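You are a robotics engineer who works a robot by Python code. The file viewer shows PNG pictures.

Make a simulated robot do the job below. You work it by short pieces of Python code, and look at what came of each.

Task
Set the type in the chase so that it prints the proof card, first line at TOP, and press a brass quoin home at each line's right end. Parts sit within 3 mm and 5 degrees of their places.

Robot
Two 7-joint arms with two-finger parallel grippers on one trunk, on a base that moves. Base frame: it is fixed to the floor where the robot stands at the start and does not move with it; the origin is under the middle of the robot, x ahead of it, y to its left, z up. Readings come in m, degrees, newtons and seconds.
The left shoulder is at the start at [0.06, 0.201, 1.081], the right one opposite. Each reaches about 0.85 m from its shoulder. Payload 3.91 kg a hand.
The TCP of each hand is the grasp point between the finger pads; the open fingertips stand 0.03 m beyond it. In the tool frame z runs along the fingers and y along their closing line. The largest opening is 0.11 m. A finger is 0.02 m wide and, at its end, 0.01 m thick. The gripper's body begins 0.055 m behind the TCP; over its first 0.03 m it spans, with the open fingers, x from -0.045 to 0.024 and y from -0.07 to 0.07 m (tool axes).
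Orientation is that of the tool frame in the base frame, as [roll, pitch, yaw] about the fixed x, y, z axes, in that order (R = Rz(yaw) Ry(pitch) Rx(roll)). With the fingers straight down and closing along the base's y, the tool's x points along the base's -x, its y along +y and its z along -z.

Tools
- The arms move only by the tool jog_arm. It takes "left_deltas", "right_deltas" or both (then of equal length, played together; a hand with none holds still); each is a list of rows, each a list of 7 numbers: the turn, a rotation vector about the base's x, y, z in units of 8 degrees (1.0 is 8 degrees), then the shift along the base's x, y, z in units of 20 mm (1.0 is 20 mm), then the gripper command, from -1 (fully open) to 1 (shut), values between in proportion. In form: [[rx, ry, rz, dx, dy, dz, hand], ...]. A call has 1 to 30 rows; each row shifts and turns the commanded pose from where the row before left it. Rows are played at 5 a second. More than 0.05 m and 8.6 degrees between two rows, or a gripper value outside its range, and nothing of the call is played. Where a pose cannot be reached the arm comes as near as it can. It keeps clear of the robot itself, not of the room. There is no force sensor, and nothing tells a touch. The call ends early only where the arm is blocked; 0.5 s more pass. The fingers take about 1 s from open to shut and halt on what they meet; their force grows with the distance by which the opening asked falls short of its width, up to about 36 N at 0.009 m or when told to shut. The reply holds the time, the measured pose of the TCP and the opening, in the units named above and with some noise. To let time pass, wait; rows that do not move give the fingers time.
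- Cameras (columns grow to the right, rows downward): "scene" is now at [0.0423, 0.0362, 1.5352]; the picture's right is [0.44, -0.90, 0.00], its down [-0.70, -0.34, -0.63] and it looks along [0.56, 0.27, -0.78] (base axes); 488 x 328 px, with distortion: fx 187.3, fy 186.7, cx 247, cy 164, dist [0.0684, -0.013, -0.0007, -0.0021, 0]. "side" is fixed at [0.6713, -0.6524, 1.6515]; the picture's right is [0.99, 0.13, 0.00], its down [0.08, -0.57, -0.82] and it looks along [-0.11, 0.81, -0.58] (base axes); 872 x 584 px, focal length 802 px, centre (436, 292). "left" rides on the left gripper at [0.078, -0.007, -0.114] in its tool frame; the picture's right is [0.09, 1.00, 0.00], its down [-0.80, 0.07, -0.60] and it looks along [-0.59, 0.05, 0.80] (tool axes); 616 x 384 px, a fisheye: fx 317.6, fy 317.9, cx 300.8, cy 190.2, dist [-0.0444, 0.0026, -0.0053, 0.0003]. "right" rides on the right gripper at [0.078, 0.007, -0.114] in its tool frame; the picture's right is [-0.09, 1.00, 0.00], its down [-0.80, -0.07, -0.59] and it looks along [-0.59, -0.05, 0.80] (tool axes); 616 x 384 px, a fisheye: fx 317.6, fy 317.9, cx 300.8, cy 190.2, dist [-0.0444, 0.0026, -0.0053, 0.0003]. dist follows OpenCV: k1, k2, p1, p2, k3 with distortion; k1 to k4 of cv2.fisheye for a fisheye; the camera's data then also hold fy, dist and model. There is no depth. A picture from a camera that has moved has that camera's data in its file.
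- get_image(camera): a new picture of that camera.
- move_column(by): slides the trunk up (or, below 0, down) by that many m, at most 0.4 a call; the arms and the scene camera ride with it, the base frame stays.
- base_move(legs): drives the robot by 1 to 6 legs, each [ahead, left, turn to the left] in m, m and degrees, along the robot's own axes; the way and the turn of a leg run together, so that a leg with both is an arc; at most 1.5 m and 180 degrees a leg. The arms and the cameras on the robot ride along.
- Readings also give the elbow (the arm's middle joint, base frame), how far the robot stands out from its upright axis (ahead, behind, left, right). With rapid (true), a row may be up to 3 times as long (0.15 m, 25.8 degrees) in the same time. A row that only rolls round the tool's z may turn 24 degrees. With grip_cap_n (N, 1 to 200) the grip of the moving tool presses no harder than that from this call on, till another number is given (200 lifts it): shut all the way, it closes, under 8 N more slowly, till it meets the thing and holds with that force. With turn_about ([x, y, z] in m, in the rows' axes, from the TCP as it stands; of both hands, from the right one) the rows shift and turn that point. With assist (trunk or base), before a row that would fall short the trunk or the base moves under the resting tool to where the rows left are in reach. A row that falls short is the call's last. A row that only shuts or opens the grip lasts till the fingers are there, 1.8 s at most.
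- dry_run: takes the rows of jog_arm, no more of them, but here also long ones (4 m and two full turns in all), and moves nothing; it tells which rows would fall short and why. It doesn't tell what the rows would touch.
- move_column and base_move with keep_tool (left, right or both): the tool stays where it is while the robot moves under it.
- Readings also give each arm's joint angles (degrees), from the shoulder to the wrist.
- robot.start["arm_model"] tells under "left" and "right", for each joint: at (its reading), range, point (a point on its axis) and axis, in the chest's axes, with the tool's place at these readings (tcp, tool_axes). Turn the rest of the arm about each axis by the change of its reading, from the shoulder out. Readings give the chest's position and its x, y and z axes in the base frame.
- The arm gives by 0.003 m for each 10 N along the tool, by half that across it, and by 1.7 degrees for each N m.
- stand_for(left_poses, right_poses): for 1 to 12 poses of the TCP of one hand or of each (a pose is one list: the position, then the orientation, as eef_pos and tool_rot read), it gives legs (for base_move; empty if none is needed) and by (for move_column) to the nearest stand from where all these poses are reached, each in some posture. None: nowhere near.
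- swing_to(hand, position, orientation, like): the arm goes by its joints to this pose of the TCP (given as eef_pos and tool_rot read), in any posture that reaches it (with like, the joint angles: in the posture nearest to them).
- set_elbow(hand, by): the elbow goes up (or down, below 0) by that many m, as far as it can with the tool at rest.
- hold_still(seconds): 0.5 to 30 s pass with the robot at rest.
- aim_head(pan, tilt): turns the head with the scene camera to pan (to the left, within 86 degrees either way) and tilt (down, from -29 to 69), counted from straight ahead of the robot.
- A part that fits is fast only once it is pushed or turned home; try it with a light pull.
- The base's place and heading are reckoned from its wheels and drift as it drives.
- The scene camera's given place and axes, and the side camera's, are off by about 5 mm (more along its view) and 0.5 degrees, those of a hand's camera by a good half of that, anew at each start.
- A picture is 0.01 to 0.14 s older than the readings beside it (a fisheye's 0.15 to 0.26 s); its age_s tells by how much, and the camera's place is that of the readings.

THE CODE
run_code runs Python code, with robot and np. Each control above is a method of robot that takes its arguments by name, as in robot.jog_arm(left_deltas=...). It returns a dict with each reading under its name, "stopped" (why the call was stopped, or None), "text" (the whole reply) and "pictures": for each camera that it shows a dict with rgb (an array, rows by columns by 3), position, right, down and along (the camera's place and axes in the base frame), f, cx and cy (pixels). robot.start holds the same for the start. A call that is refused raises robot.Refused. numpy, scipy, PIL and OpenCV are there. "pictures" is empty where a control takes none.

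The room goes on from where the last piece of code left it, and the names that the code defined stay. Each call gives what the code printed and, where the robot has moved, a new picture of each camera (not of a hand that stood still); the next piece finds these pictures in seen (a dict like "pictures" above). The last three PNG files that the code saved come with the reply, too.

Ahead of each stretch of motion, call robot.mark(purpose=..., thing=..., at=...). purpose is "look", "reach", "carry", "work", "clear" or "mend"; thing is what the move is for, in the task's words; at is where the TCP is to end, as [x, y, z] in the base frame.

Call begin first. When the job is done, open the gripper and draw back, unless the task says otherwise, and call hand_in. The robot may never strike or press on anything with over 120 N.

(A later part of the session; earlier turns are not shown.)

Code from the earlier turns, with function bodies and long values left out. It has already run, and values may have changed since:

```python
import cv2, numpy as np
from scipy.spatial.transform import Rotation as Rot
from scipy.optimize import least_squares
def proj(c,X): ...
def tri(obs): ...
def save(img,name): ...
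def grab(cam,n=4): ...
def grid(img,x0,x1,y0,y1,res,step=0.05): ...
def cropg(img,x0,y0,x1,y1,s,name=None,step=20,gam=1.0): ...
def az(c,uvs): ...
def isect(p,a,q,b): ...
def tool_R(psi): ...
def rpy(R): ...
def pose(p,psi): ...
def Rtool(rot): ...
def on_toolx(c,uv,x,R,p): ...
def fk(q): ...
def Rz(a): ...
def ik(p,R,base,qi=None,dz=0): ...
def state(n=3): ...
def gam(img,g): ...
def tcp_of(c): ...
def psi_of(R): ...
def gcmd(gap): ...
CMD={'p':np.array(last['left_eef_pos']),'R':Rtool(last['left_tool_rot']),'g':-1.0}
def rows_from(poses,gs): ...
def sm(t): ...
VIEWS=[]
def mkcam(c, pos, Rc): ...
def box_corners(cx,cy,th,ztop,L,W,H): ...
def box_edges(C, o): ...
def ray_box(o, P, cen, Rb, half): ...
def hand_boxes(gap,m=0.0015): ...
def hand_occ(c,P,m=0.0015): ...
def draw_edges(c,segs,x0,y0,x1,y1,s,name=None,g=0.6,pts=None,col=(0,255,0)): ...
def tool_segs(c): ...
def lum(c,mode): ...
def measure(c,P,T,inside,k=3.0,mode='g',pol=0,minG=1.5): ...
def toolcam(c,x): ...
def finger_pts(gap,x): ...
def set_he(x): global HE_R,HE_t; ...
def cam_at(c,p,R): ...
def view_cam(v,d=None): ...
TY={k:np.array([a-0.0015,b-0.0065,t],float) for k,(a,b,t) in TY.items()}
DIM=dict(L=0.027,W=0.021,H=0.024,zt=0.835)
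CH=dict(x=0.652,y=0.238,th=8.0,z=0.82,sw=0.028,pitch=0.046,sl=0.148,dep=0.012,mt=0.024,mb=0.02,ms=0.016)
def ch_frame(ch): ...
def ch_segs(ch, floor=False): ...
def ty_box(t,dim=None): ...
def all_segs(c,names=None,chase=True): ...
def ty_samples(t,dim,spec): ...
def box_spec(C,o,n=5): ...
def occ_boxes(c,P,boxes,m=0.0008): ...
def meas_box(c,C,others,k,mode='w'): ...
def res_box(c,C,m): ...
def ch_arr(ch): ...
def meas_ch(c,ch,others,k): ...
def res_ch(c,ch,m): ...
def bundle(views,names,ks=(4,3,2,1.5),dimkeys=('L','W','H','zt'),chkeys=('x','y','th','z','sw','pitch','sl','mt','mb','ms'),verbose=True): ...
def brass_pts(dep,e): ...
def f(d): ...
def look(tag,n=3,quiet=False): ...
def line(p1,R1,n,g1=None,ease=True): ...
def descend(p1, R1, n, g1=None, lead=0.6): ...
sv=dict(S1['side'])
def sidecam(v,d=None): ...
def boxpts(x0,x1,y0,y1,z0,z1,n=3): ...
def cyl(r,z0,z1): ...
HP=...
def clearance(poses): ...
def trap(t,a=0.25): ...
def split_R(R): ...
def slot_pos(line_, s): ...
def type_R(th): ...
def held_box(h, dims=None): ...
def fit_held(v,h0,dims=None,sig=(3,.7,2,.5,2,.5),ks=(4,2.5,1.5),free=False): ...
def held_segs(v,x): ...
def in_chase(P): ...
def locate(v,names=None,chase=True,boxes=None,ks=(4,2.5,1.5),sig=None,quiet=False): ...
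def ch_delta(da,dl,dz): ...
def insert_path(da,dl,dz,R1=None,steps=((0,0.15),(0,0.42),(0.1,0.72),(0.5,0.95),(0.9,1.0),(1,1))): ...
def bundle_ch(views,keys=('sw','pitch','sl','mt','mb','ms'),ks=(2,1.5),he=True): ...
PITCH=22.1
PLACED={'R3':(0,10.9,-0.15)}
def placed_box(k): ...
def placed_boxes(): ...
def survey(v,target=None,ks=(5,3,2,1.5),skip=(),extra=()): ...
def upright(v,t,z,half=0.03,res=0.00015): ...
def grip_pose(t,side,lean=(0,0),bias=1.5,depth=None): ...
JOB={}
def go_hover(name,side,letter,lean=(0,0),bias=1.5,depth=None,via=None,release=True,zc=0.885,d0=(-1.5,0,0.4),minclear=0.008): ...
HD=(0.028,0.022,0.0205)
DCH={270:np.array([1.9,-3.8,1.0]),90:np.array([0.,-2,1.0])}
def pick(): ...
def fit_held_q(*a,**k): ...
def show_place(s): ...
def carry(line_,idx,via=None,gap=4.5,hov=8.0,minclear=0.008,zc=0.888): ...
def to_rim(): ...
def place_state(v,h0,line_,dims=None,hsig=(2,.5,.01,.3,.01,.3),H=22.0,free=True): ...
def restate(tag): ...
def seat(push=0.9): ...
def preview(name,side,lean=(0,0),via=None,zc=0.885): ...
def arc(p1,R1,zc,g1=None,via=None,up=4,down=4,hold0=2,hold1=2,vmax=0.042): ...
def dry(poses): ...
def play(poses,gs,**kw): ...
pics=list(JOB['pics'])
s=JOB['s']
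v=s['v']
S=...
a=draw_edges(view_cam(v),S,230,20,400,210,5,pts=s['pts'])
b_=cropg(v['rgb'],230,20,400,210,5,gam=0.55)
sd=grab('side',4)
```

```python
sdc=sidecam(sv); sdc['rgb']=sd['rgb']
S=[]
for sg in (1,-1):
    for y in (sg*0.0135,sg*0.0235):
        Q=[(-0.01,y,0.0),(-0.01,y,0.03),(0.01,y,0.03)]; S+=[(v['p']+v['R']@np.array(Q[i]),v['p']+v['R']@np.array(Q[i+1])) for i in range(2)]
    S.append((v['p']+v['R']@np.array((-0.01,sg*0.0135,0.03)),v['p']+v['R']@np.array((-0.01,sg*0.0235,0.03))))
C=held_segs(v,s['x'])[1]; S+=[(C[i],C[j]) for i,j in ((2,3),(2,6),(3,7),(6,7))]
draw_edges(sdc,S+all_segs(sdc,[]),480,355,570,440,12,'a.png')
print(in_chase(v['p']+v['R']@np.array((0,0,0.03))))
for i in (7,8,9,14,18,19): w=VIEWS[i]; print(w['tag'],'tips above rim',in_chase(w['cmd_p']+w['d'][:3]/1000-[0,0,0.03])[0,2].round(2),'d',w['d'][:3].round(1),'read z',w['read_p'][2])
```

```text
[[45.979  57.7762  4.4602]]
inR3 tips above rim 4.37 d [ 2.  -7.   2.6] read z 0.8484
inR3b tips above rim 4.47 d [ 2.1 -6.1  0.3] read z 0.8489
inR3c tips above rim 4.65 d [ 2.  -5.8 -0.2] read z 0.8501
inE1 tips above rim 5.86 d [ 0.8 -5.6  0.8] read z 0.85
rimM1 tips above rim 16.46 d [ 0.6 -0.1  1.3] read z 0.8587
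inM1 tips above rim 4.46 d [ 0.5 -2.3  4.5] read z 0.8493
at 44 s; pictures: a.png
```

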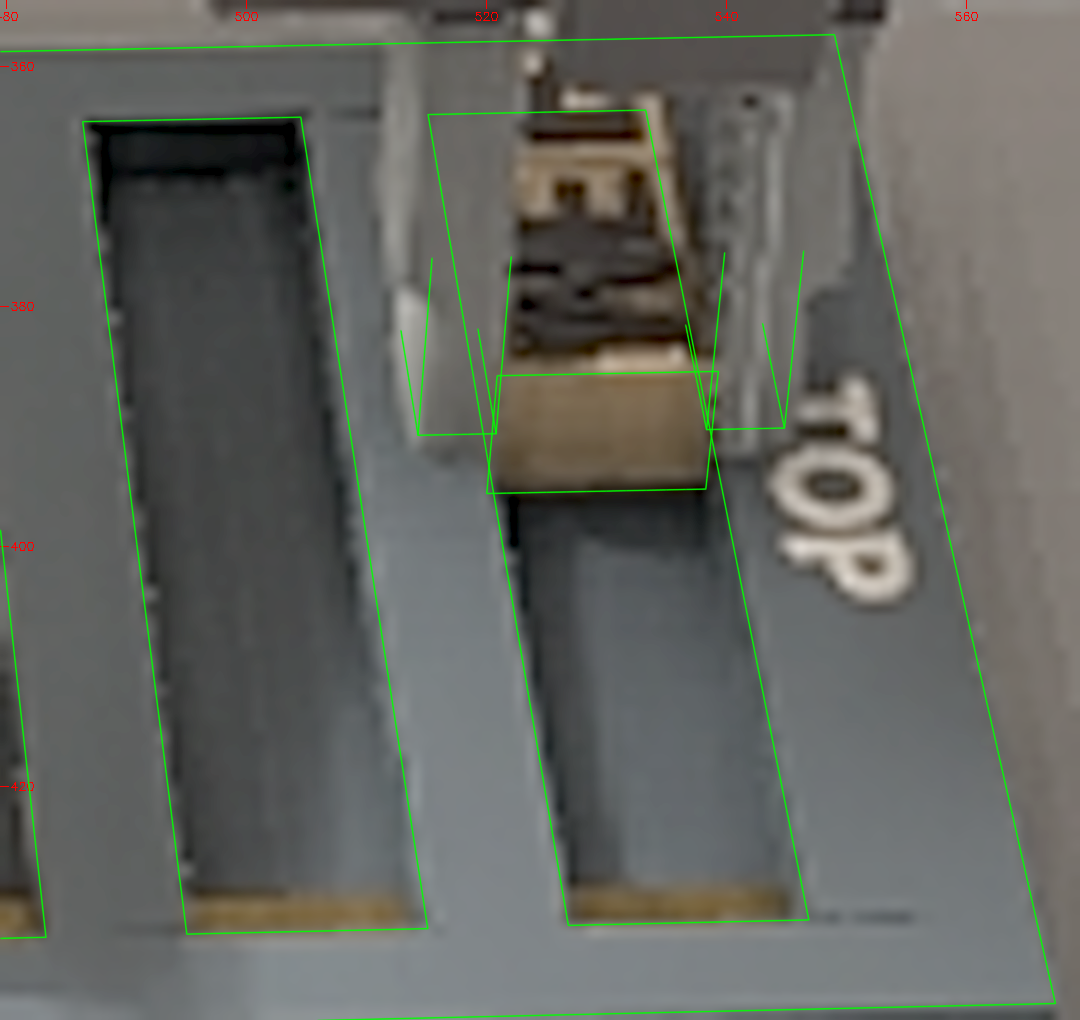

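```python
TIPZ=0.0344; FX=-0.0024; GD=0.0072
def grip_pose(t,side,lean=(0,0),bias=1.5,depth=None):
    R=Rot.from_rotvec(np.radians([lean[0],lean[1],0])).as_matrix()@tool_R((t[2]+side)%360)
    hp=np.array([FX+(-bias if side==270 else bias)/1000,0,TIPZ-(GD if depth is None else depth)])
    return np.array([t[0],t[1],DIM['zt']])-R@hp,R
HP['fing']=boxpts(-.013,.009,-.037,.037,-.055,.0344,4)
play([(CMD['p']+[0,0,0.002],CMD['R']),(CMD['p']+[0,0,0.0035],CMD['R'])],[CMD['g']]*2)
s=restate('eased'); PLACED['M1']=(0,s['along'],s['across'])
def lean_about(name,deg):
    a=np.radians(TY[name][2]); return (deg*np.cos(a),deg*np.sin(a))
v=go_hover('heart',90,'heart',lean=lean_about('heart',-5),depth=0.0065,d0=(-1.5,0,0.4),zc=0.888); save(JOB['pic'],'a.png')
sd=grab('side',3); cropg(sd['rgb'],490,345,570,410,10,'b.png',gam=0.6);
```

```text
easedM1: across -0.29 along 56.26 bottom -7.91 yaw 0.23 lean [-0.5  0.1] | d [ 0.6 -2.3  0.9  0.1  0.2 -0.1] n 126 | held [ 1.5  0.1 20.3 -0.1 28.3 22.6 20.2]
heart rows 17 {'wallL': (0.117, 'housing'), 'wallF': (0.019, 'box'), 'card': (0.12, 'housing')}
hoverheart 21 cmd [0.7925 0.461  0.8736] read-cmd [ 0.5  2.7 -0.4] rot err [-0.11  0.04  0.16] gap 0.038 q [40 54 -8 46 -8 61 -3] elb [0.49 0.44 1.21]
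 survey d [-1.05 -0.08  1.18 -0.01 -0.25 -0.08] n 144 med 0.13 ('heart', array([ 0.7948,  0.4609, 91.2406]), 'moved', array([ 0.5, -0.2,  0.1]), 'pts', 30)
at 49 s; pictures: scene, left, side, a.png, b.png
```

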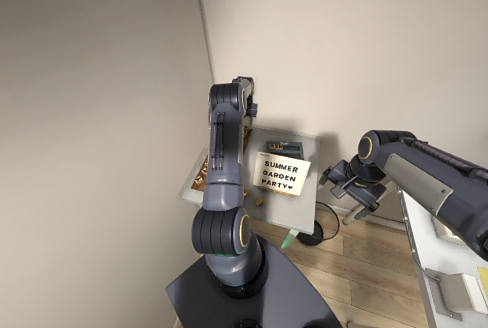

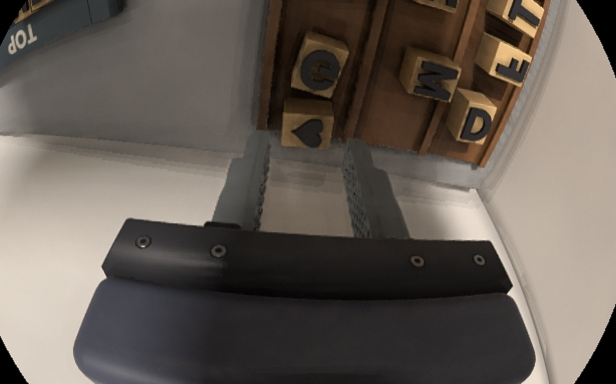

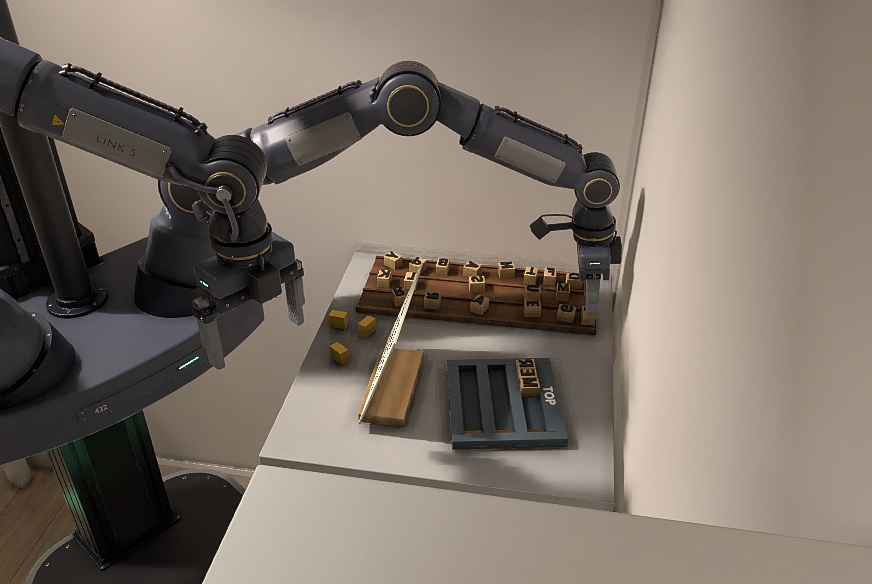

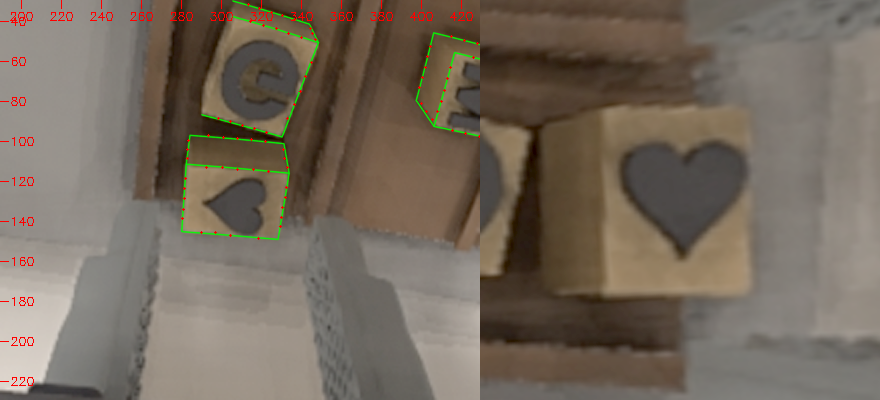

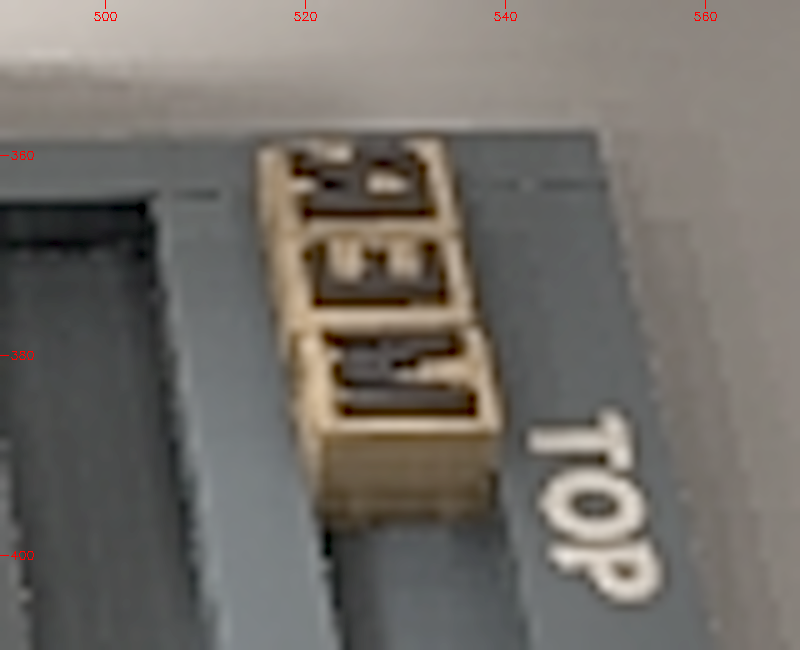

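```python
for z in (8,9,10,11): print(z,proj(sdc,[slot_pos(0,0.0672)+[0,0,z/1000],slot_pos(0,0.0)+[0,0,z/1000],slot_pos(0,0.0672)-[0,0,(22-z)/1000]]).round(1).ravel())
pick(); carry(2,0,via=(0.69,0.39)); to_rim(); save(np.hstack(JOB['pics']),'a.png')
```

```text
8 [529.9 388.5 524.6 360.  529.  399.1]
9 [530.  388.  524.6 359.6 529.  398.6]
10 [530.  387.5 524.6 359.1 529.  398.1]
11 [530.1 387.  524.7 358.6 529.1 397.7]
 gap 0.0273
 survey d [-1.32 -0.62 -0.1  -0.09 -0.2   0.07] n 112 med 0.17 
 type in tool [-1.26  0.58 26.66] [-0.12  5.06  0.12]
 carry rows 18 {'wallL': (0.117, 'housing'), 'wallF': (0.019, 'box'), 'card': (0.019, 'housing')}
overheart 23 cmd [0.5994 0.2915 0.8705] read-cmd [-0.8  3.5  0. ] rot err [-0.12 -0.05  0.05] gap 0.0273 q [ 32  35   8 100 -29  38 -50] elb [0.42 0.43 1.31]
 overheart: across -2.07 along 14.61 bottom 7.95 yaw 0.33 lean [-0.4  0.1] | d [-1.5  0.7 -0.9 -0.   0.3  0.1] n 97 | held [-1.2  0.1 26.7  5.1 28.2 22.6 20.1]
 rimheart: across -1.01 along 13.66 bottom 3.66 yaw 0.30 lean [-0.2  0.1] | d [-2.7  0.7  0.7  0.   0.  -0.1] n 92 | held [-1.2  0.1 26.7  5.1 28.2 22.6 20.1]
 rimheart: across -0.04 along 13.55 bottom 0.29 yaw -0.16 lean [-0.3  0.2] | d [-2.7  0.9  0.  -0.  -0.1 -0. ] n 88 | held [-1.2  0.1 26.7  5.1 28.1 22.6 20.1]
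at 57 s; pictures: scene, left, side, a.png
```

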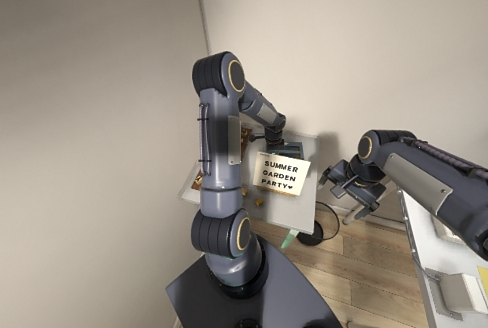

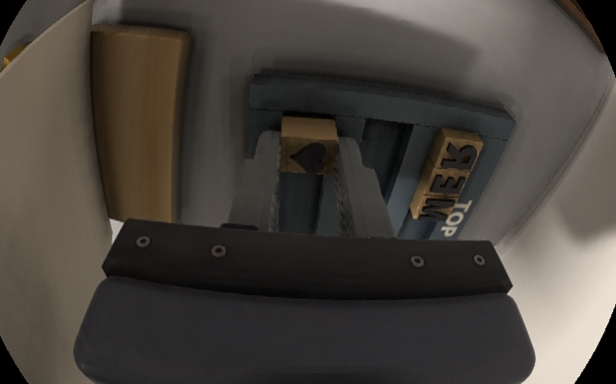

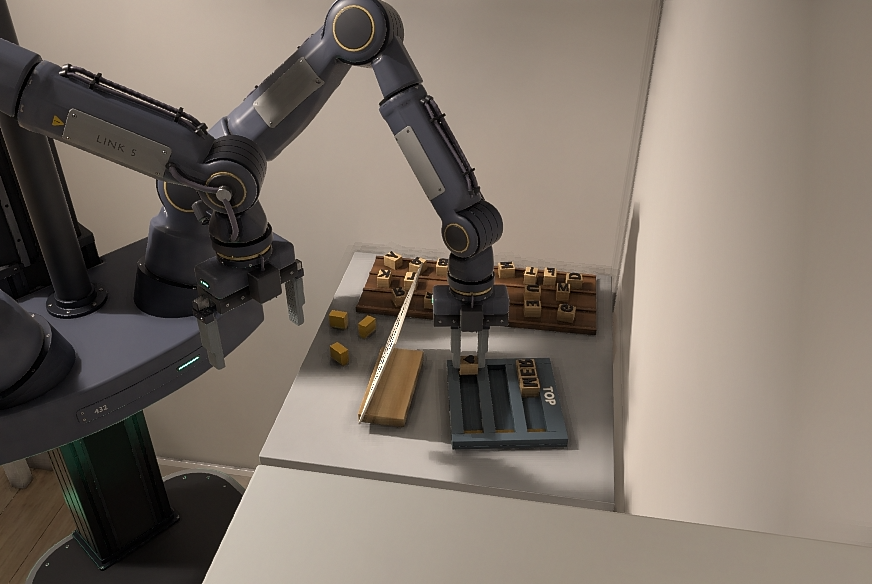

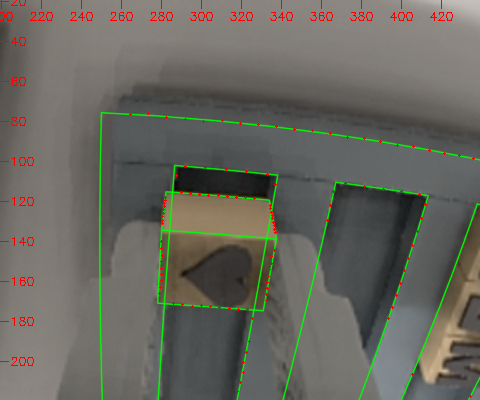

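```python
def seat(push=0.9):
    s=JOB['s']; x=s['x']
    tipdepth=TIPZ*1000-x[2]+10*abs(np.sin(np.radians(x[4])))
    hb=max(-11.2,tipdepth+1.5-22)
    r=play(*insert_path(-0.6*s['across'],JOB['al']-push-s['along'],hb-s['h'],steps=((0,0.2),(0.1,0.55),(0.45,0.87),(0.85,1),(1,1)))); assert not r['stopped']
    s=restate('in')
    if s['h']>-7.5: JOB['pics'].append(show_place(s)); raise RuntimeError('not in the line')
    if s['along']>JOB['al']+1.0:
        play(*line(CMD['p']+ch_delta(0,JOB['al']-0.2-s['along'],0.4 if s['h']<-11.6 else 0),CMD['R'],2)); s=restate('in')
    JOB['pics'].append(show_place(s))
    PLACED[JOB['name']]=(JOB['line'],s['along'],s['across'])
    return s
def placed_box(k):
    ln,al,ac=PLACED[k]; p=slot_pos(ln,al/1000)+ch_delta(ac,0,0)
    return box_corners(p[0],p[1],CH['th'],CH['z']+0.0102,0.028,0.022,0.022)
def out(pics):
    save(np.hstack(pics),'a.png')
s=seat(); pics=[JOB['pics'][-1]]; out(pics)
assert abs(s['along']-JOB['al'])<1.5
v=go_hover('Y',90,'Y',lean=lean_about('Y',-7),depth=0.006,d0=(-1.5,-1.5,1),zc=0.888,via=(0.565,0.47)); out(pics+[JOB['pic']])
```

```text
inheart: across 0.10 along 12.46 bottom -12.03 yaw -0.13 lean [-0.4  0.2] | d [-2.2 -1.3 -0.8 -0.1 -0.1  0.1] n 76 | held [-1.4  0.2 26.7  5.1 28.1 22.6 20.1]
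 inheart: across 0.07 along 11.68 bottom -13.01 yaw -0.15 lean [-0.5  0.4] | d [-2.  -2.2 -2.2  0.  -0.1  0. ] n 76 | held [-1.3  0.2 26.7  5.1 28.1 22.6 20.1]
Y rows 23 {'wallL': (0.019, 'box'), 'wallF': (0.185, 'housing'), 'card': (0.017, 'housing')}
hoverY 28 cmd [0.4281 0.5893 0.8733] read-cmd [-1.2  1.7 -1.3] rot err [-0.09 -0.03 -0.08] gap 0.038 q [ 50  15 -28 125   0  16  19] elb [0.33 0.48 1.36]
 survey d [-4.15 -3.34  1.61  0.1  -0.11 -0.06] n 138 med 0.18 ('Y', array([  0.4288,   0.5923, 149.4992]), 'moved', array([-0.1,  0.9,  1.3]), 'pts', 27)
at 64 s; pictures: scene, left, side, a.png
```

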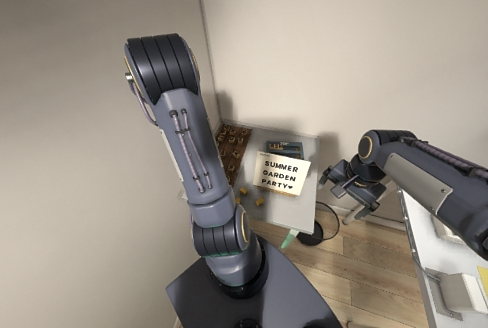

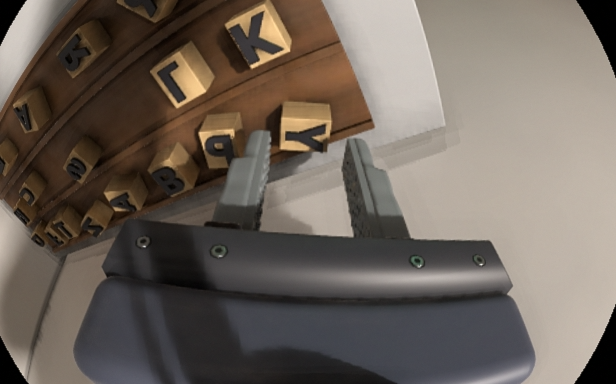

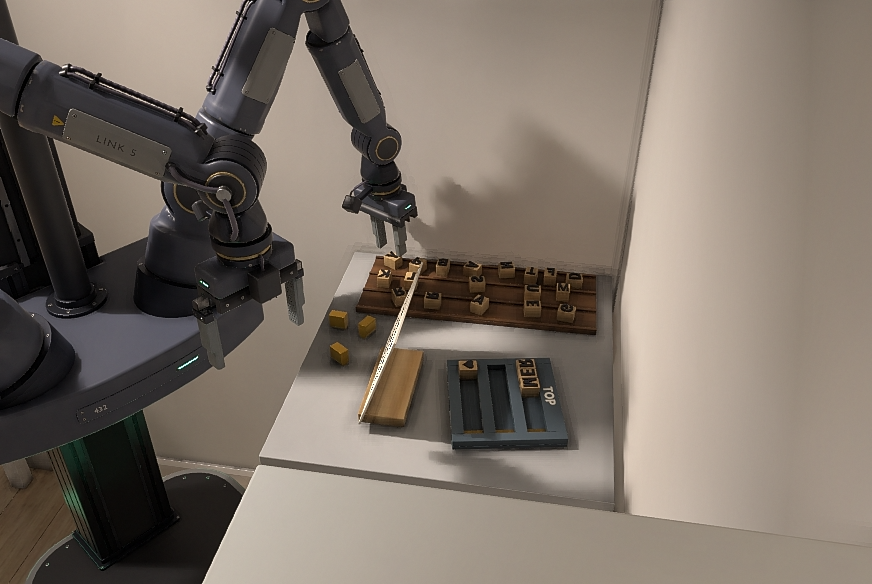

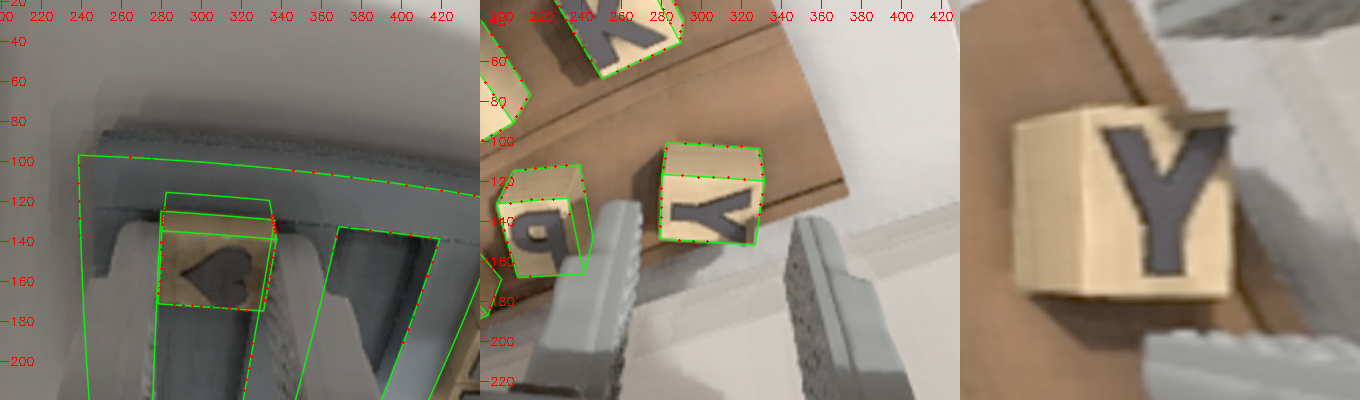

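```python
_carry=carry
def carry(line_,idx,**k):
    s=_carry(line_,idx,**k); JOB['al']=10.9+PITCH*idx+(0.8 if JOB['side']==90 else 0); return s
def cycle(line_,idx,**k):
    pick(); carry(line_,idx,**k); to_rim(); s=seat(); out(JOB['pics'])
    assert abs(s['along']-JOB['al'])<1.5
    return [JOB['pics'][-1]]
DCH[90]=np.array([-1.5,0.3,0.0])
pics=cycle(2,1,via=(0.585,0.49),zc=0.892,minclear=0.012)
# T: closing line points at the wall, so lean about the hand's x
p,R=grip_pose(TY['T'],270,(4,0)); print(clearance([(p,R)]),np.degrees(R[:,2]))
print(preview('T',270,lean=(4,0),via=(0.665,0.42),zc=0.888))
```

```text
gap 0.0269
 survey d [-3.71 -1.32  0.19  0.14 -0.19 -0.08] n 111 med 0.16 
 type in tool [ 1.01 -0.64 26.75] [-0.16  7.28  0.16]
 carry rows 24 {'wallL': (0.016, 'box'), 'wallF': (0.176, 'housing'), 'card': (0.024, 'housing')}
overY 30 cmd [0.6049 0.2675 0.8698] read-cmd [-2.1  2.5 -0.5] rot err [-0.43  0.11  0.23] gap 0.0269 q [ 30  36   8  98 -27  38 -49] elb [0.43 0.43 1.3 ]
 overY: across -0.60 along 40.90 bottom 5.99 yaw 0.36 lean [-0.3  0.4] | d [-1.4 -2.4 -2.  -0.   0.   0. ] n 114 | held [ 1.3  0.2 26.7  7.3 28.3 22.5 20.2]
 rimY: across -0.05 along 37.53 bottom 2.39 yaw -0.06 lean [-0.2 -0.1] | d [-1.4 -3.5 -1.6 -0.1 -0.  -0.1] n 114 | held [ 1.4  0.2 26.7  7.3 28.3 22.5 20.2]
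 inY: across 0.16 along 33.84 bottom -11.65 yaw -0.05 lean [-0.2  0.4] | d [-1.2 -4.1 -2.  -0.   0.   0.1] n 109 | held [ 1.4  0.2 26.7  7.3 28.3 22.5 20.2]
{'wallL': (0.016, 'housing'), 'wallF': (0.114, 'wrist'), 'card': (0.206, 'cam')} [  0.       3.9968 -57.1562]
(16, {'wallL': (0.016, 'housing'), 'wallF': (0.114, 'wrist'), 'card': (0.023, 'housing')})
at 73 s; pictures: scene, left, side, a.png
```

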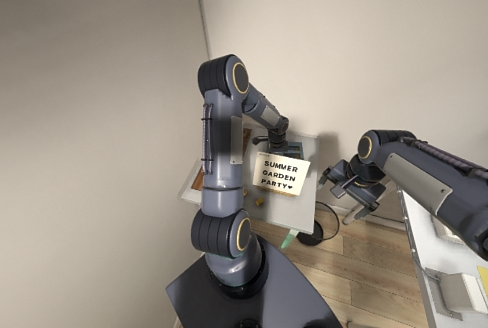

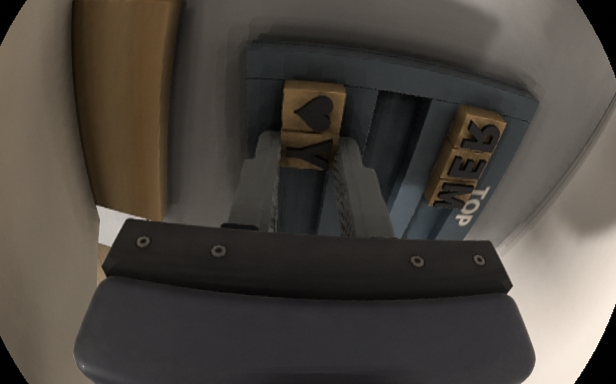

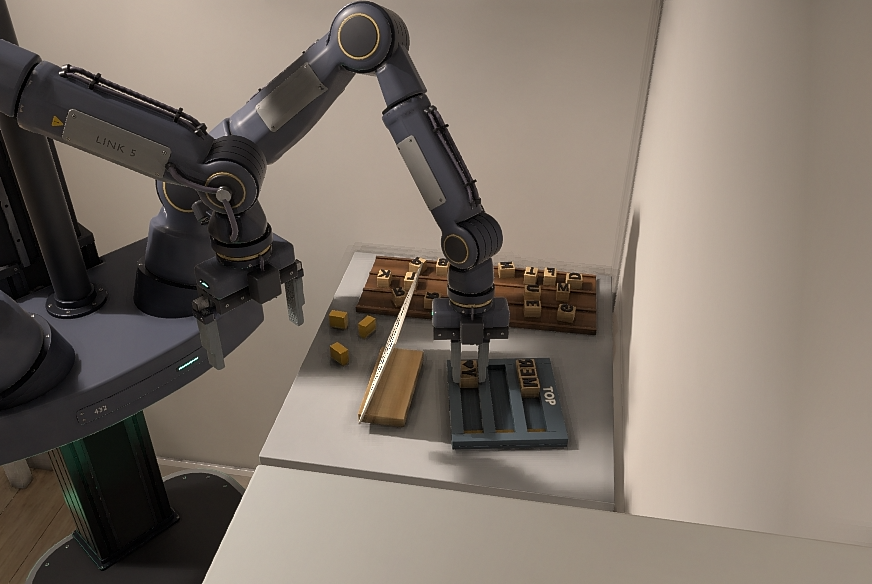

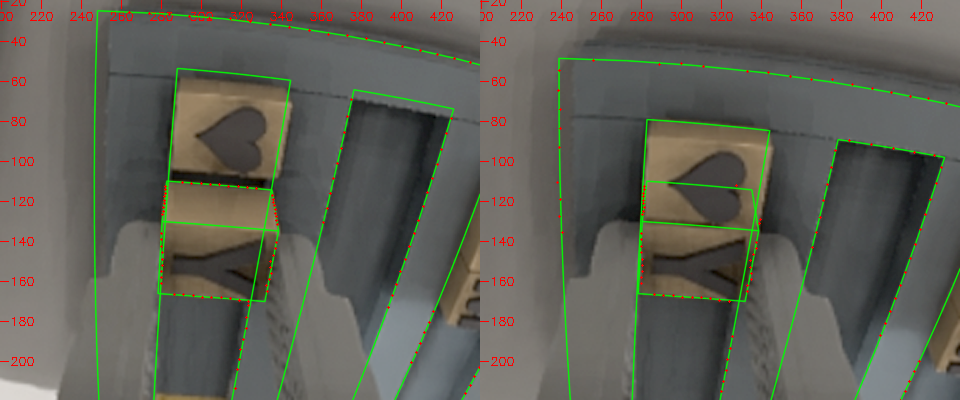

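```python
for w in VIEWS[5:]:
    print(w['tag'].ljust(12),'psi %3d'%psi_of(w['cmd_R']),'read-cmd',((w['read_p']-w['cmd_p'])*1000).round(1),'pg-cmd',((w['pg']-w['cmd_p'])*1000).round(1),'d',w['d'][:3].round(1))
sd=grab('side',4); sdc['rgb']=sd['rgb']
a=draw_edges(sdc,all_segs(sdc,[]),435,345,585,460,5)
w=VIEWS[-1]; b_=draw_edges(view_cam(w),all_segs(w,[]),230,30,445,174,4)
save(np.hstack([a,b_[:575]]),'a.png')
```

```text
overR3       psi 278 read-cmd [0.4 2.1 0.3] pg-cmd [1.2 2.8 2.2] d [ 2.2 -4.1  1.9]
rimR3        psi 278 read-cmd [0.1 3.2 1.6] pg-cmd [0.1 3.3 2.2] d [ 1.9 -3.7  0.7]
inR3         psi 278 read-cmd [ 0.5 -0.5  3.5] pg-cmd [-0.3 -1.6  5.6] d [ 2.  -7.   2.6]
inR3b        psi 278 read-cmd [-0.   1.3  1.6] pg-cmd [-1.3  1.2  3. ] d [ 2.1 -6.1  0.3]
inR3c        psi 278 read-cmd [1.7 0.3 2.1] pg-cmd [-0.2 -0.   1. ] d [ 2.  -5.8 -0.2]
hoverE1      psi 259 read-cmd [-0.1  4.2 -0.6] pg-cmd [-1.5  4.8  0.9] d [-3.5 -0.5  0.7]
closedE1     psi 258 read-cmd [-0.4  4.9  1. ] pg-cmd [-1.7  3.3  3.2] d [-2.3 -1.5  1.8]
overE1       psi 278 read-cmd [-1.1  0.6 -0.1] pg-cmd [-4.3 -0.1  0.9] d [ 0.6 -5.7  0.4]
rimE1        psi 278 read-cmd [0.2 1.4 1.5] pg-cmd [-1.2  1.7  2.2] d [ 0.8 -4.6 -0.1]
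inE1         psi 278 read-cmd [-1.6  1.1  1.8] pg-cmd [-2.9  2.   2.7] d [ 0.8 -5.6  0.8]
hoverM1      psi 263 read-cmd [0.1 2.  1.1] pg-cmd [0.1 2.2 2.2] d [-0.9 -3.2  2. ]
closedM1     psi 263 read-cmd [-0.2  2.5  0.1] pg-cmd [0.4 2.8 1.8] d [-0.8 -2.7 -0.2]
overM1       psi  98 read-cmd [-0.8  2.7 -0.1] pg-cmd [-1.   3.3  1.2] d [ 0.3  0.2 -0.9]
rimM1        psi  98 read-cmd [-0.   3.5  0.4] pg-cmd [-1.9  2.8  2. ] d [ 0.6 -0.1  1.3]
inM1         psi  98 read-cmd [-0.2  0.1  6.2] pg-cmd [-1. -0.  7.] d [ 0.5 -2.3  4.5]
easedM1      psi  98 read-cmd [-0.2  0.2  2.7] pg-cmd [-1.5  0.8  4.3] d [ 0.6 -2.3  0.9]
hoverheart   psi 181 read-cmd [ 0.5  2.7 -0.4] pg-cmd [-2.3  3.3  1.5] d [-1.1 -0.1  1.2]
closedheart  psi 181 read-cmd [ 0.1  1.4 -0. ] pg-cmd [-2.8  3.7  1.4] d [-1.3 -0.6 -0.1]
overheart    psi  98 read-cmd [-0.8  3.5  0. ] pg-cmd [-2.1  4.1  0.5] d [-1.5  0.7 -0.9]
rimheart     psi  98 read-cmd [-2.6  3.3 -0.1] pg-cmd [-1.8  3.5  1.3] d [-2.7  0.7  0.7]
rimheart     psi  98 read-cmd [-1.   2.2  0.7] pg-cmd [-1.6  3.2  2.1] d [-2.7  0.9  0. ]
inheart      psi  98 read-cmd [-1.   1.7  0.8] pg-cmd [-2.8  1.7  1.7] d [-2.2 -1.3 -0.8]
inheart      psi  98 read-cmd [-0.7  0.3  0.4] pg-cmd [-2.1  0.3  0.7] d [-2.  -2.2 -2.2]
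hoverY       psi 238 read-cmd [-1.2  1.7 -1.3] pg-cmd [-1.6  1.8  1.2] d [-4.2 -3.3  1.6]
closedY      psi 239 read-cmd [0.5 3.7 0.8] pg-cmd [-1.8  3.6  1.4] d [-3.7 -1.3  0.2]
overY        psi  98 read-cmd [-2.1  2.5 -0.5] pg-cmd [-3.1  2.7  0.6] d [-1.4 -2.4 -2. ]
rimY         psi  98 read-cmd [ 0.6  1.3 -0.3] pg-cmd [-1.2  2.3  0.1] d [-1.4 -3.5 -1.6]
inY          psi  98 read-cmd [-0.6 -1.8  0.9] pg-cmd [-0.6 -0.9  1.5] d [-1.2 -4.1 -2. ]
at 73 s; pictures: a.png
```

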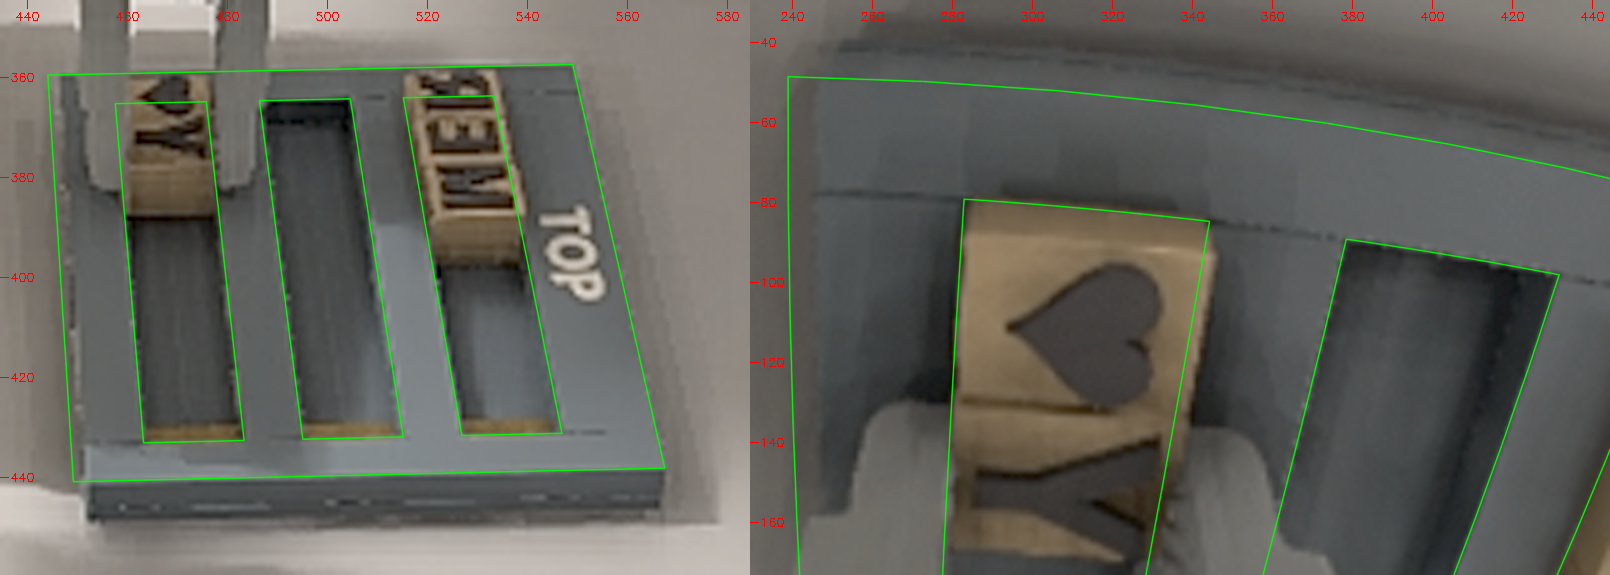

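```python
CH['mb']=0.0175; CH['dep']=0.0117
ROWP=22.2
def chP(ac,al,z):
    o,u,v=ch_frame(CH); return o+(np.outer(ac,u)+np.outer(CH['sl']*500-np.asarray(al,float),v)+np.outer(z,[0,0,1.]))/1000
def in_opening(c,P):
    # the ray from the camera to P (below the rim) must pass a line's opening
    o=np.array(c['position']); t=(CH['z']-o[2])/(P[:,2]-o[2]); Q=in_chase(o+(P-o)*t[:,None]); Pq=in_chase(P)
    k=np.round(Pq[:,0]/(CH['pitch']*1000))
    return (P[:,2]>=CH['z'])|((np.abs(Q[:,0]-k*CH['pitch']*1000)<CH['sw']*500-1)&(Q[:,1]>1)&(Q[:,1]<CH['sl']*1000-1))
def chroma_marks(c,placed):
    cam=in_chase(np.array(c['position']))[0]; P=[];T=[];I=[];W=[];own=[]
    o,u,v=ch_frame(CH)
    def add(ac,al,z,t,iac,ial,w,ln):
        ac,al,z,iac,ial=np.broadcast_arrays(ac,al,z,iac,ial); p=chP(ac,al,z); P.append(p);T.append(np.tile(t,(len(p),1)));I.append(chP(iac,ial,z));W.append(np.full(len(p),w));own.append(np.full(len(p),ln))
    for ln in range(3):
        a0=(1-ln)*CH['pitch']*1000; n=sum(1 for q in placed.values() if q[0]==ln); xs=a0+np.linspace(-10,10,7)
        if ln not in QUOINED: add(xs,135.0,-CH['dep']*1000,u,xs,140.,0.7,-1)
        if n:
            add(xs,0.1,0. if cam[1]<0 else 9.9,u,xs,5.,1.0,ln)
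            add(xs,n*ROWP,-11. if cam[1]>n*ROWP else 9.9,u,xs,n*ROWP-5,0.35,ln)
            ys=np.arange(4,n*ROWP-3,5.)
            for sg in (1,-1): add(a0+sg*14.05,ys,0. if sg*(cam[0]-a0)>14 else 9.9,v,a0+sg*9,ys,0.12,ln)
    return [np.concatenate(x) for x in (P,T,I,W,own)]
QUOINED=set()
def row_box(ln,n):
    p=slot_pos(ln,n*ROWP/2000); return box_corners(p[0],p[1],CH['th'],CH['z']+0.0102,0.028,n*ROWP/1000,0.022)
def locate_ch(v,extra,placed=None,sig=(3,3,1.5,.3,.3,.3)):
    placed=PLACED if placed is None else placed; sig=np.array(sig)
    rows={ln:row_box(ln,sum(1 for q in placed.values() if q[0]==ln)) for ln in range(3) if any(q[0]==ln for q in placed.values())}
    f_=v['rgb'].astype(np.float32); v['_Lc']=f_[...,0]-f_[...,2]
    A,B,I_,K=ch_arr(CH); isslot=np.array([k[0]=='s' for k in K])
    for k_ in (8,5,3,2,1.5):
        c=view_cam(v); mc=meas_ch(c,CH,list(extra)+list(rows.values()),k_)
        mc['w']=mc['w']*np.where(isslot[mc['idx']],1,0.0 if k_>2.5 else 0.4)
        P,T,I,W,own=chroma_marks(c,placed); uv,n,ok,g=measure(c,P,T,I,k_+1,'c',-1,minG=2.5)
        ok&=~hand_occ(c,P,0.002)&~occ_boxes(c,P,extra,0.002)&in_opening(c,P)
        for ln,C in rows.items(): ok&=(own==ln)|~occ_boxes(c,P,[C],0.001)
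        def f(d):
            c=view_cam(v,d); r=np.r_[res_ch(c,CH,mc),(((proj(c,P)-uv)*n).sum(1)*W)[ok]]/(0.4 if k_<4 else 1.2)
            return np.r_[np.sign(r)*np.sqrt(2*np.log1p(r*r/2)),d/sig]
        s=least_squares(f,v['d']); v['d']=s.x
    v['p']=v['cmd_p']+v['d'][:3]/1000; v['R']=Rot.from_rotvec(np.radians(v['d'][3:])).as_matrix()@v['Rg']
    v['sd']=np.sqrt(np.diag(np.linalg.inv(s.jac.T@s.jac)))
    return np.vstack([mc['uv'],uv[ok]])
def place_state(v,h0,line_,dims=None,hsig=(2,.5,.01,.3,.01,.3),H=22.0,free=True,placed=None):
    import io,contextlib
    with contextlib.redirect_stdout(io.StringIO()):
        x,hp_=fit_held(v,h0,dims=dims or HD,sig=hsig,free=free)
    v['p']=v['cmd_p']+v['d'][:3]/1000; v['R']=v['Rg']
    pts=locate_ch(v,[held_segs(v,x)[1]],placed)
    S,C=held_segs(v,x); Q=in_chase(C)-[(1-line_)*CH['pitch']*1000,0,0]
    e=C[0]-C[1]; ye=(np.degrees(np.arctan2(e[1],e[0]))-CH['th']+90)%180-90
    dn=Q[4:].mean(0)-Q[:4].mean(0)
    st_=dict(x=x,across=Q[4:,0].mean(),along=Q[:,1].mean(),top=Q[:4,2].mean(),h=Q[:4,2].mean()-H,yaw=ye,pts=np.vstack([pts,hp_]),S=S,v=v,npts=len(pts))
    print(' %s: across %.2f along %.2f bottom %.2f yaw %.2f lean %s | d %s sd %s n %d | held %s'%(v['tag'],st_['across'],st_['along'],st_['h'],ye,np.degrees(dn[:2]/-dn[2]).round(1),v['d'].round(1),v['sd'][:3].round(1),len(pts),x[[0,1,2,4,6,7,8]].round(1)))
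    return st_
tags=[w['tag'] for w in VIEWS]
sub=lambda *ks:{k:PLACED[k] for k in ks}
pics=[]
for tag,ln,h,pl in (('overE1',0,[-2,.2,23.5,0,.2,0],sub('R3')),('inE1',0,[-2,.2,23.5,0,.2,0],sub('R3')),('overM1',0,[1.6,.2,20.3,0,0,0],sub('R3','E1')),('inheart',2,[-1.2,.2,26.7,0,5.1,0],sub('R3','E1','M1')),('overY',2,JOB['h0'],sub('R3','E1','M1','heart')),('rimY',2,JOB['h0'],sub('R3','E1','M1','heart')),('inY',2,JOB['h0'],sub('R3','E1','M1','heart'))):
    w=VIEWS[tags.index(tag)]; w['d']=np.r_[-1.5,-1,0,0,0,0] if ln==2 else np.r_[0,-2.5,0,0,0,0.]
    s_=place_state(w,h,ln,placed=pl)
    if tag in('overY','rimY','inE1'): pics.append(show_place(s_))
out(pics)
```

```text
overE1: across -1.16 along 39.36 bottom 7.31 yaw 0.01 lean [ 0.5 -0.4] | d [ 0.8 -5.9  0.3  0.4 -0.3 -0.2] sd [0.1 0.4 0.2] n 191 | held [-1.9  0.2 23.5  0.2 28.2 22.5 19.6]
 inE1: across -0.22 along 33.20 bottom -9.61 yaw -0.15 lean [ 0.3 -0.4] | d [ 0.9 -6.   0.8  0.6 -0.2 -0.2] sd [0.1 0.3 0.2] n 186 | held [-2.4  0.4 23.5  0.2 28.  23.1 19.8]
 overM1: across 0.48 along 59.83 bottom 6.77 yaw 0.11 lean [-0.5  0. ] | d [ 0.5  0.2 -1.2 -0.1  0.2 -0.2] sd [0.1 0.1 0.2] n 190 | held [ 1.5  0.1 20.3  0.  28.2 22.6 20.2]
 inheart: across 0.20 along 12.52 bottom -12.20 yaw -0.46 lean [-0.2  0.1] | d [-2.1 -1.4 -1.  -0.  -0.2 -0. ] sd [0.2 0.3 0.5] n 104 | held [-1.4  0.2 26.7  5.1 28.  22.6 20.5]
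 overY: across -0.56 along 38.50 bottom 5.70 yaw 0.33 lean [-0.2  0.4] | d [-1.8 -0.  -2.3 -0.  -0.1 -0. ] sd [0.1 0.1 0.3] n 181 | held [ 1.3  0.2 26.7  7.3 28.3 22.5 20.2]
 rimY: across -0.07 along 35.18 bottom 2.70 yaw -0.18 lean [-0.2 -0.1] | d [-1.8 -0.9 -1.3 -0.1  0.1 -0. ] sd [0.1 0.1 0.3] n 168 | held [ 1.1  0.2 26.7  7.3 28.5 22.  19. ]
 inY: across 0.14 along 33.43 bottom -11.46 yaw -0.18 lean [-0.4  0.3] | d [-1.1 -4.3 -1.8  0.   0.1  0.1] sd [0.1 0.2 0.4] n 145 | held [ 1.9  0.3 26.7  7.3 28.7 23.8 20. ]
at 73 s; pictures: a.png
```

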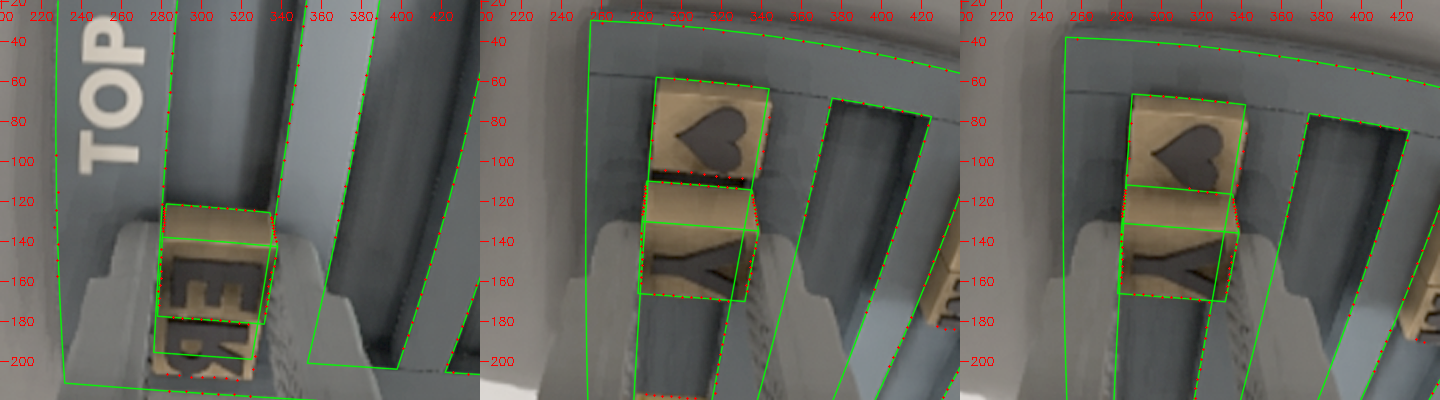

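```python
def carry(line_,idx,**k):
    s=_carry(line_,idx,**k); JOB['al']=11.1+22.2*idx+(0.5 if JOB['side']==90 else -0.1); return s
PITCH=22.2
DCH[90]=np.array([-1.5,0.0,-1.0]); DCH[270]=np.array([-1,-5.,0.])
PLACED['heart']=(2,11.2,0.1); PLACED['Y']=(2,33.4,0.1); PLACED['M1']=(0,55.7,-0.3)
play(*line(CMD['p']+ch_delta(0,2.5,0),CMD['R'],1))
v=go_hover('T',270,'T',lean=(4,0),depth=0.0068,d0=(-1.5,-0.5,0.8),zc=0.890,via=(0.665,0.42),minclear=0.012); out([JOB['pic']])
```

```text
T rows 16 {'wallL': (0.015, 'housing'), 'wallF': (0.112, 'wrist'), 'card': (0.024, 'housing')}
hoverT 33 cmd [0.6903 0.5712 0.873 ] read-cmd [-1.3  1.9  0.9] rot err [ 0.03  0.15 -0.05] gap 0.0382 q [ 50  41  -9  68 -12  53 -19] elb [0.44 0.49 1.26]
 survey d [-3.11 -0.58  1.26 -0.18 -0.06  0.01] n 181 med 0.15 ('T', array([  0.6926,   0.5722, -96.4298]), 'moved', array([-0.1,  0. ,  0.3]), 'pts', 23)
at 79 s; pictures: scene, left, side, a.png
```

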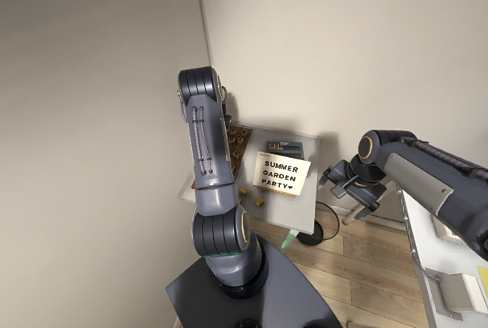

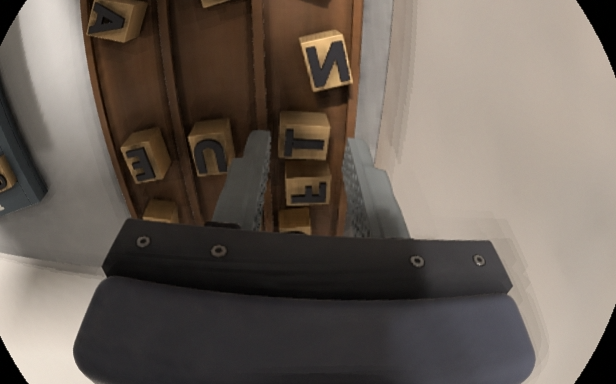

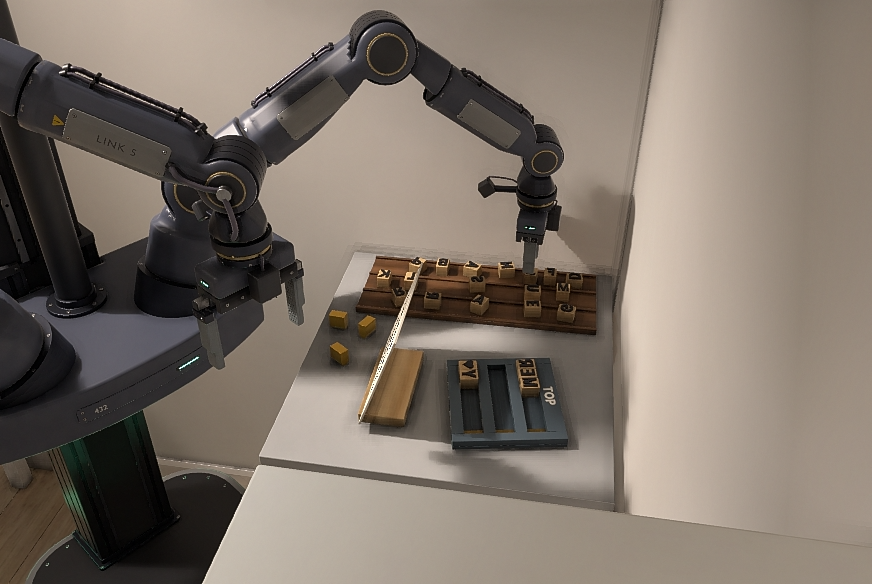

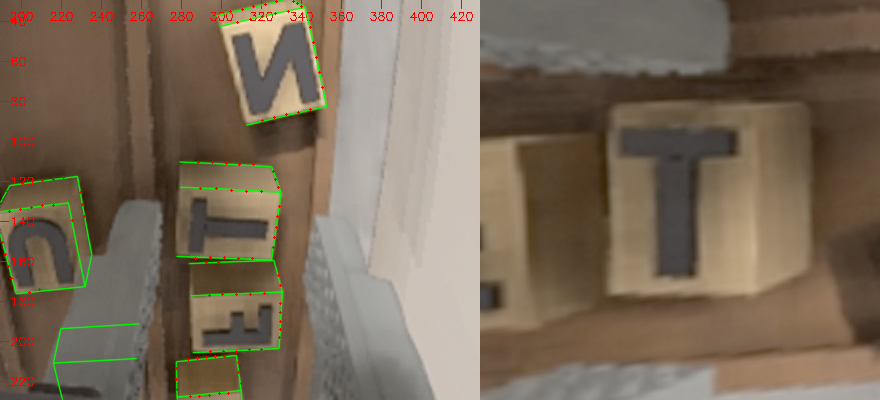

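```python
def best_via(p1,R1,zc,hold1=2,want=0.025):
    p0=CMD['p']; mid=(p0[:2]+p1[:2])/2
    ends=min(clearance([(p0,CMD['R']),(p1,R1)])['card'][0]-0.003,want)
    cands=sorted([(np.hypot(a,b),a,b) for a in np.arange(0,0.13,0.02) for b in np.arange(0,0.11,0.02)])
    best=None
    for _,a,b in cands:
        via=None if a+b==0 else tuple(mid+[a,b]); cl=clearance(arc(p1,R1,zc,via=via,hold1=hold1)[0])
        if cl['card'][0]>=ends: return via
        if best is None or cl['card'][0]>best[0]: best=(cl['card'][0],via)
    return best[1]
_arc=arc
def arc(p1,R1,zc,via=None,**k):
    if isinstance(via,str): via=best_via(np.array(p1),R1,zc,k.get('hold1',2))
    return _arc(p1,R1,zc,via=via,**k)
def relax():
    s=JOB['s']; dl=(s['v']['d'][:3]-JOB['rim_d'][:3])@ch_delta(0,1000,0)
    if dl>2.2: play(*line(CMD['p']+ch_delta(0,dl-1.2,0),CMD['R'],1))
def cycle(line_,idx,**k):
    k.setdefault('via','auto'); k.setdefault('zc',0.892); k.setdefault('minclear',0.012)
    pick(); carry(line_,idx,**k); to_rim(); JOB['rim_d']=JOB['s']['v']['d'].copy(); s=seat(); out(JOB['pics'])
    assert abs(s['along']-JOB['al'])<1.5
    relax()
    return [JOB['pics'][-1]]
pics=cycle(2,2)
v=go_hover('R1',270,'R',d0=(-2.5,-1.5,1),zc=0.890,via='auto',minclear=0.012); out(pics+[JOB['pic']])
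```

```text
gap 0.0271
 survey d [-2.25  1.22  1.73  0.04 -0.13  0.04] n 128 med 0.14 
 type in tool [-3.34 -1.91 27.93] [ 3.95 -0.66  0.14]
 carry rows 21 {'wallL': (0.015, 'housing'), 'wallF': (0.111, 'wrist'), 'card': (0.032, 'housing')}
overT 35 cmd [0.609  0.246  0.8711] read-cmd [-1.2  2.   0.4] rot err [ 0.23 -0.    0.07] gap 0.0271 q [ -4  44 -34  94   7  40 111] elb [0.41 0.29 1.32]
 overT: across 1.77 along 58.87 bottom 7.80 yaw 0.55 lean [ 0.8 -0.6] | d [ 0.1 -4.2 -0.2  0.4 -0.1  0.1] sd [0.1 0.2 0.2] n 208 | held [-3.5  0.  27.9 -0.7 28.4 22.5 20.5]
 rimT: across 0.26 along 59.41 bottom 1.28 yaw 0.19 lean [ 0.9 -0.6] | d [ 0.5 -5.  -1.   0.4 -0.2 -0.1] sd [0.1 0.2 0.2] n 190 | held [-3.6  0.1 27.9 -0.7 28.4 22.5 20.5]
 inT: across 0.80 along 58.66 bottom -3.81 yaw 0.29 lean [ 1.8 -0.2] | d [ 1.2 -8.9  6.5  0.5 -0.3  0.1] sd [0.1 0.2 0.2] n 189 | held [-3.7  0.  27.9 -0.7 28.5 22.5 20.5]
Traceback (most recent call last):
  File "code44", line 25, in <module>
    pics=cycle(2,2)
  File "code44", line 21, in cycle
    pick(); carry(line_,idx,**k); to_rim(); JOB['rim_d']=JOB['s']['v']['d'].copy(); s=seat(); out(JOB['pics'])
                                                                                      ~~~~^^
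  File "code39", line 8, in seat
    if s['h']>-7.5: JOB['pics'].append(show_place(s)); raise RuntimeError('not in the line')
                                                       ^^^^^^^^^^^^^^^^^^^^^^^^^^^^^^^^^^^^^
RuntimeError: not in the line
at 87 s; pictures: scene, left, side
```

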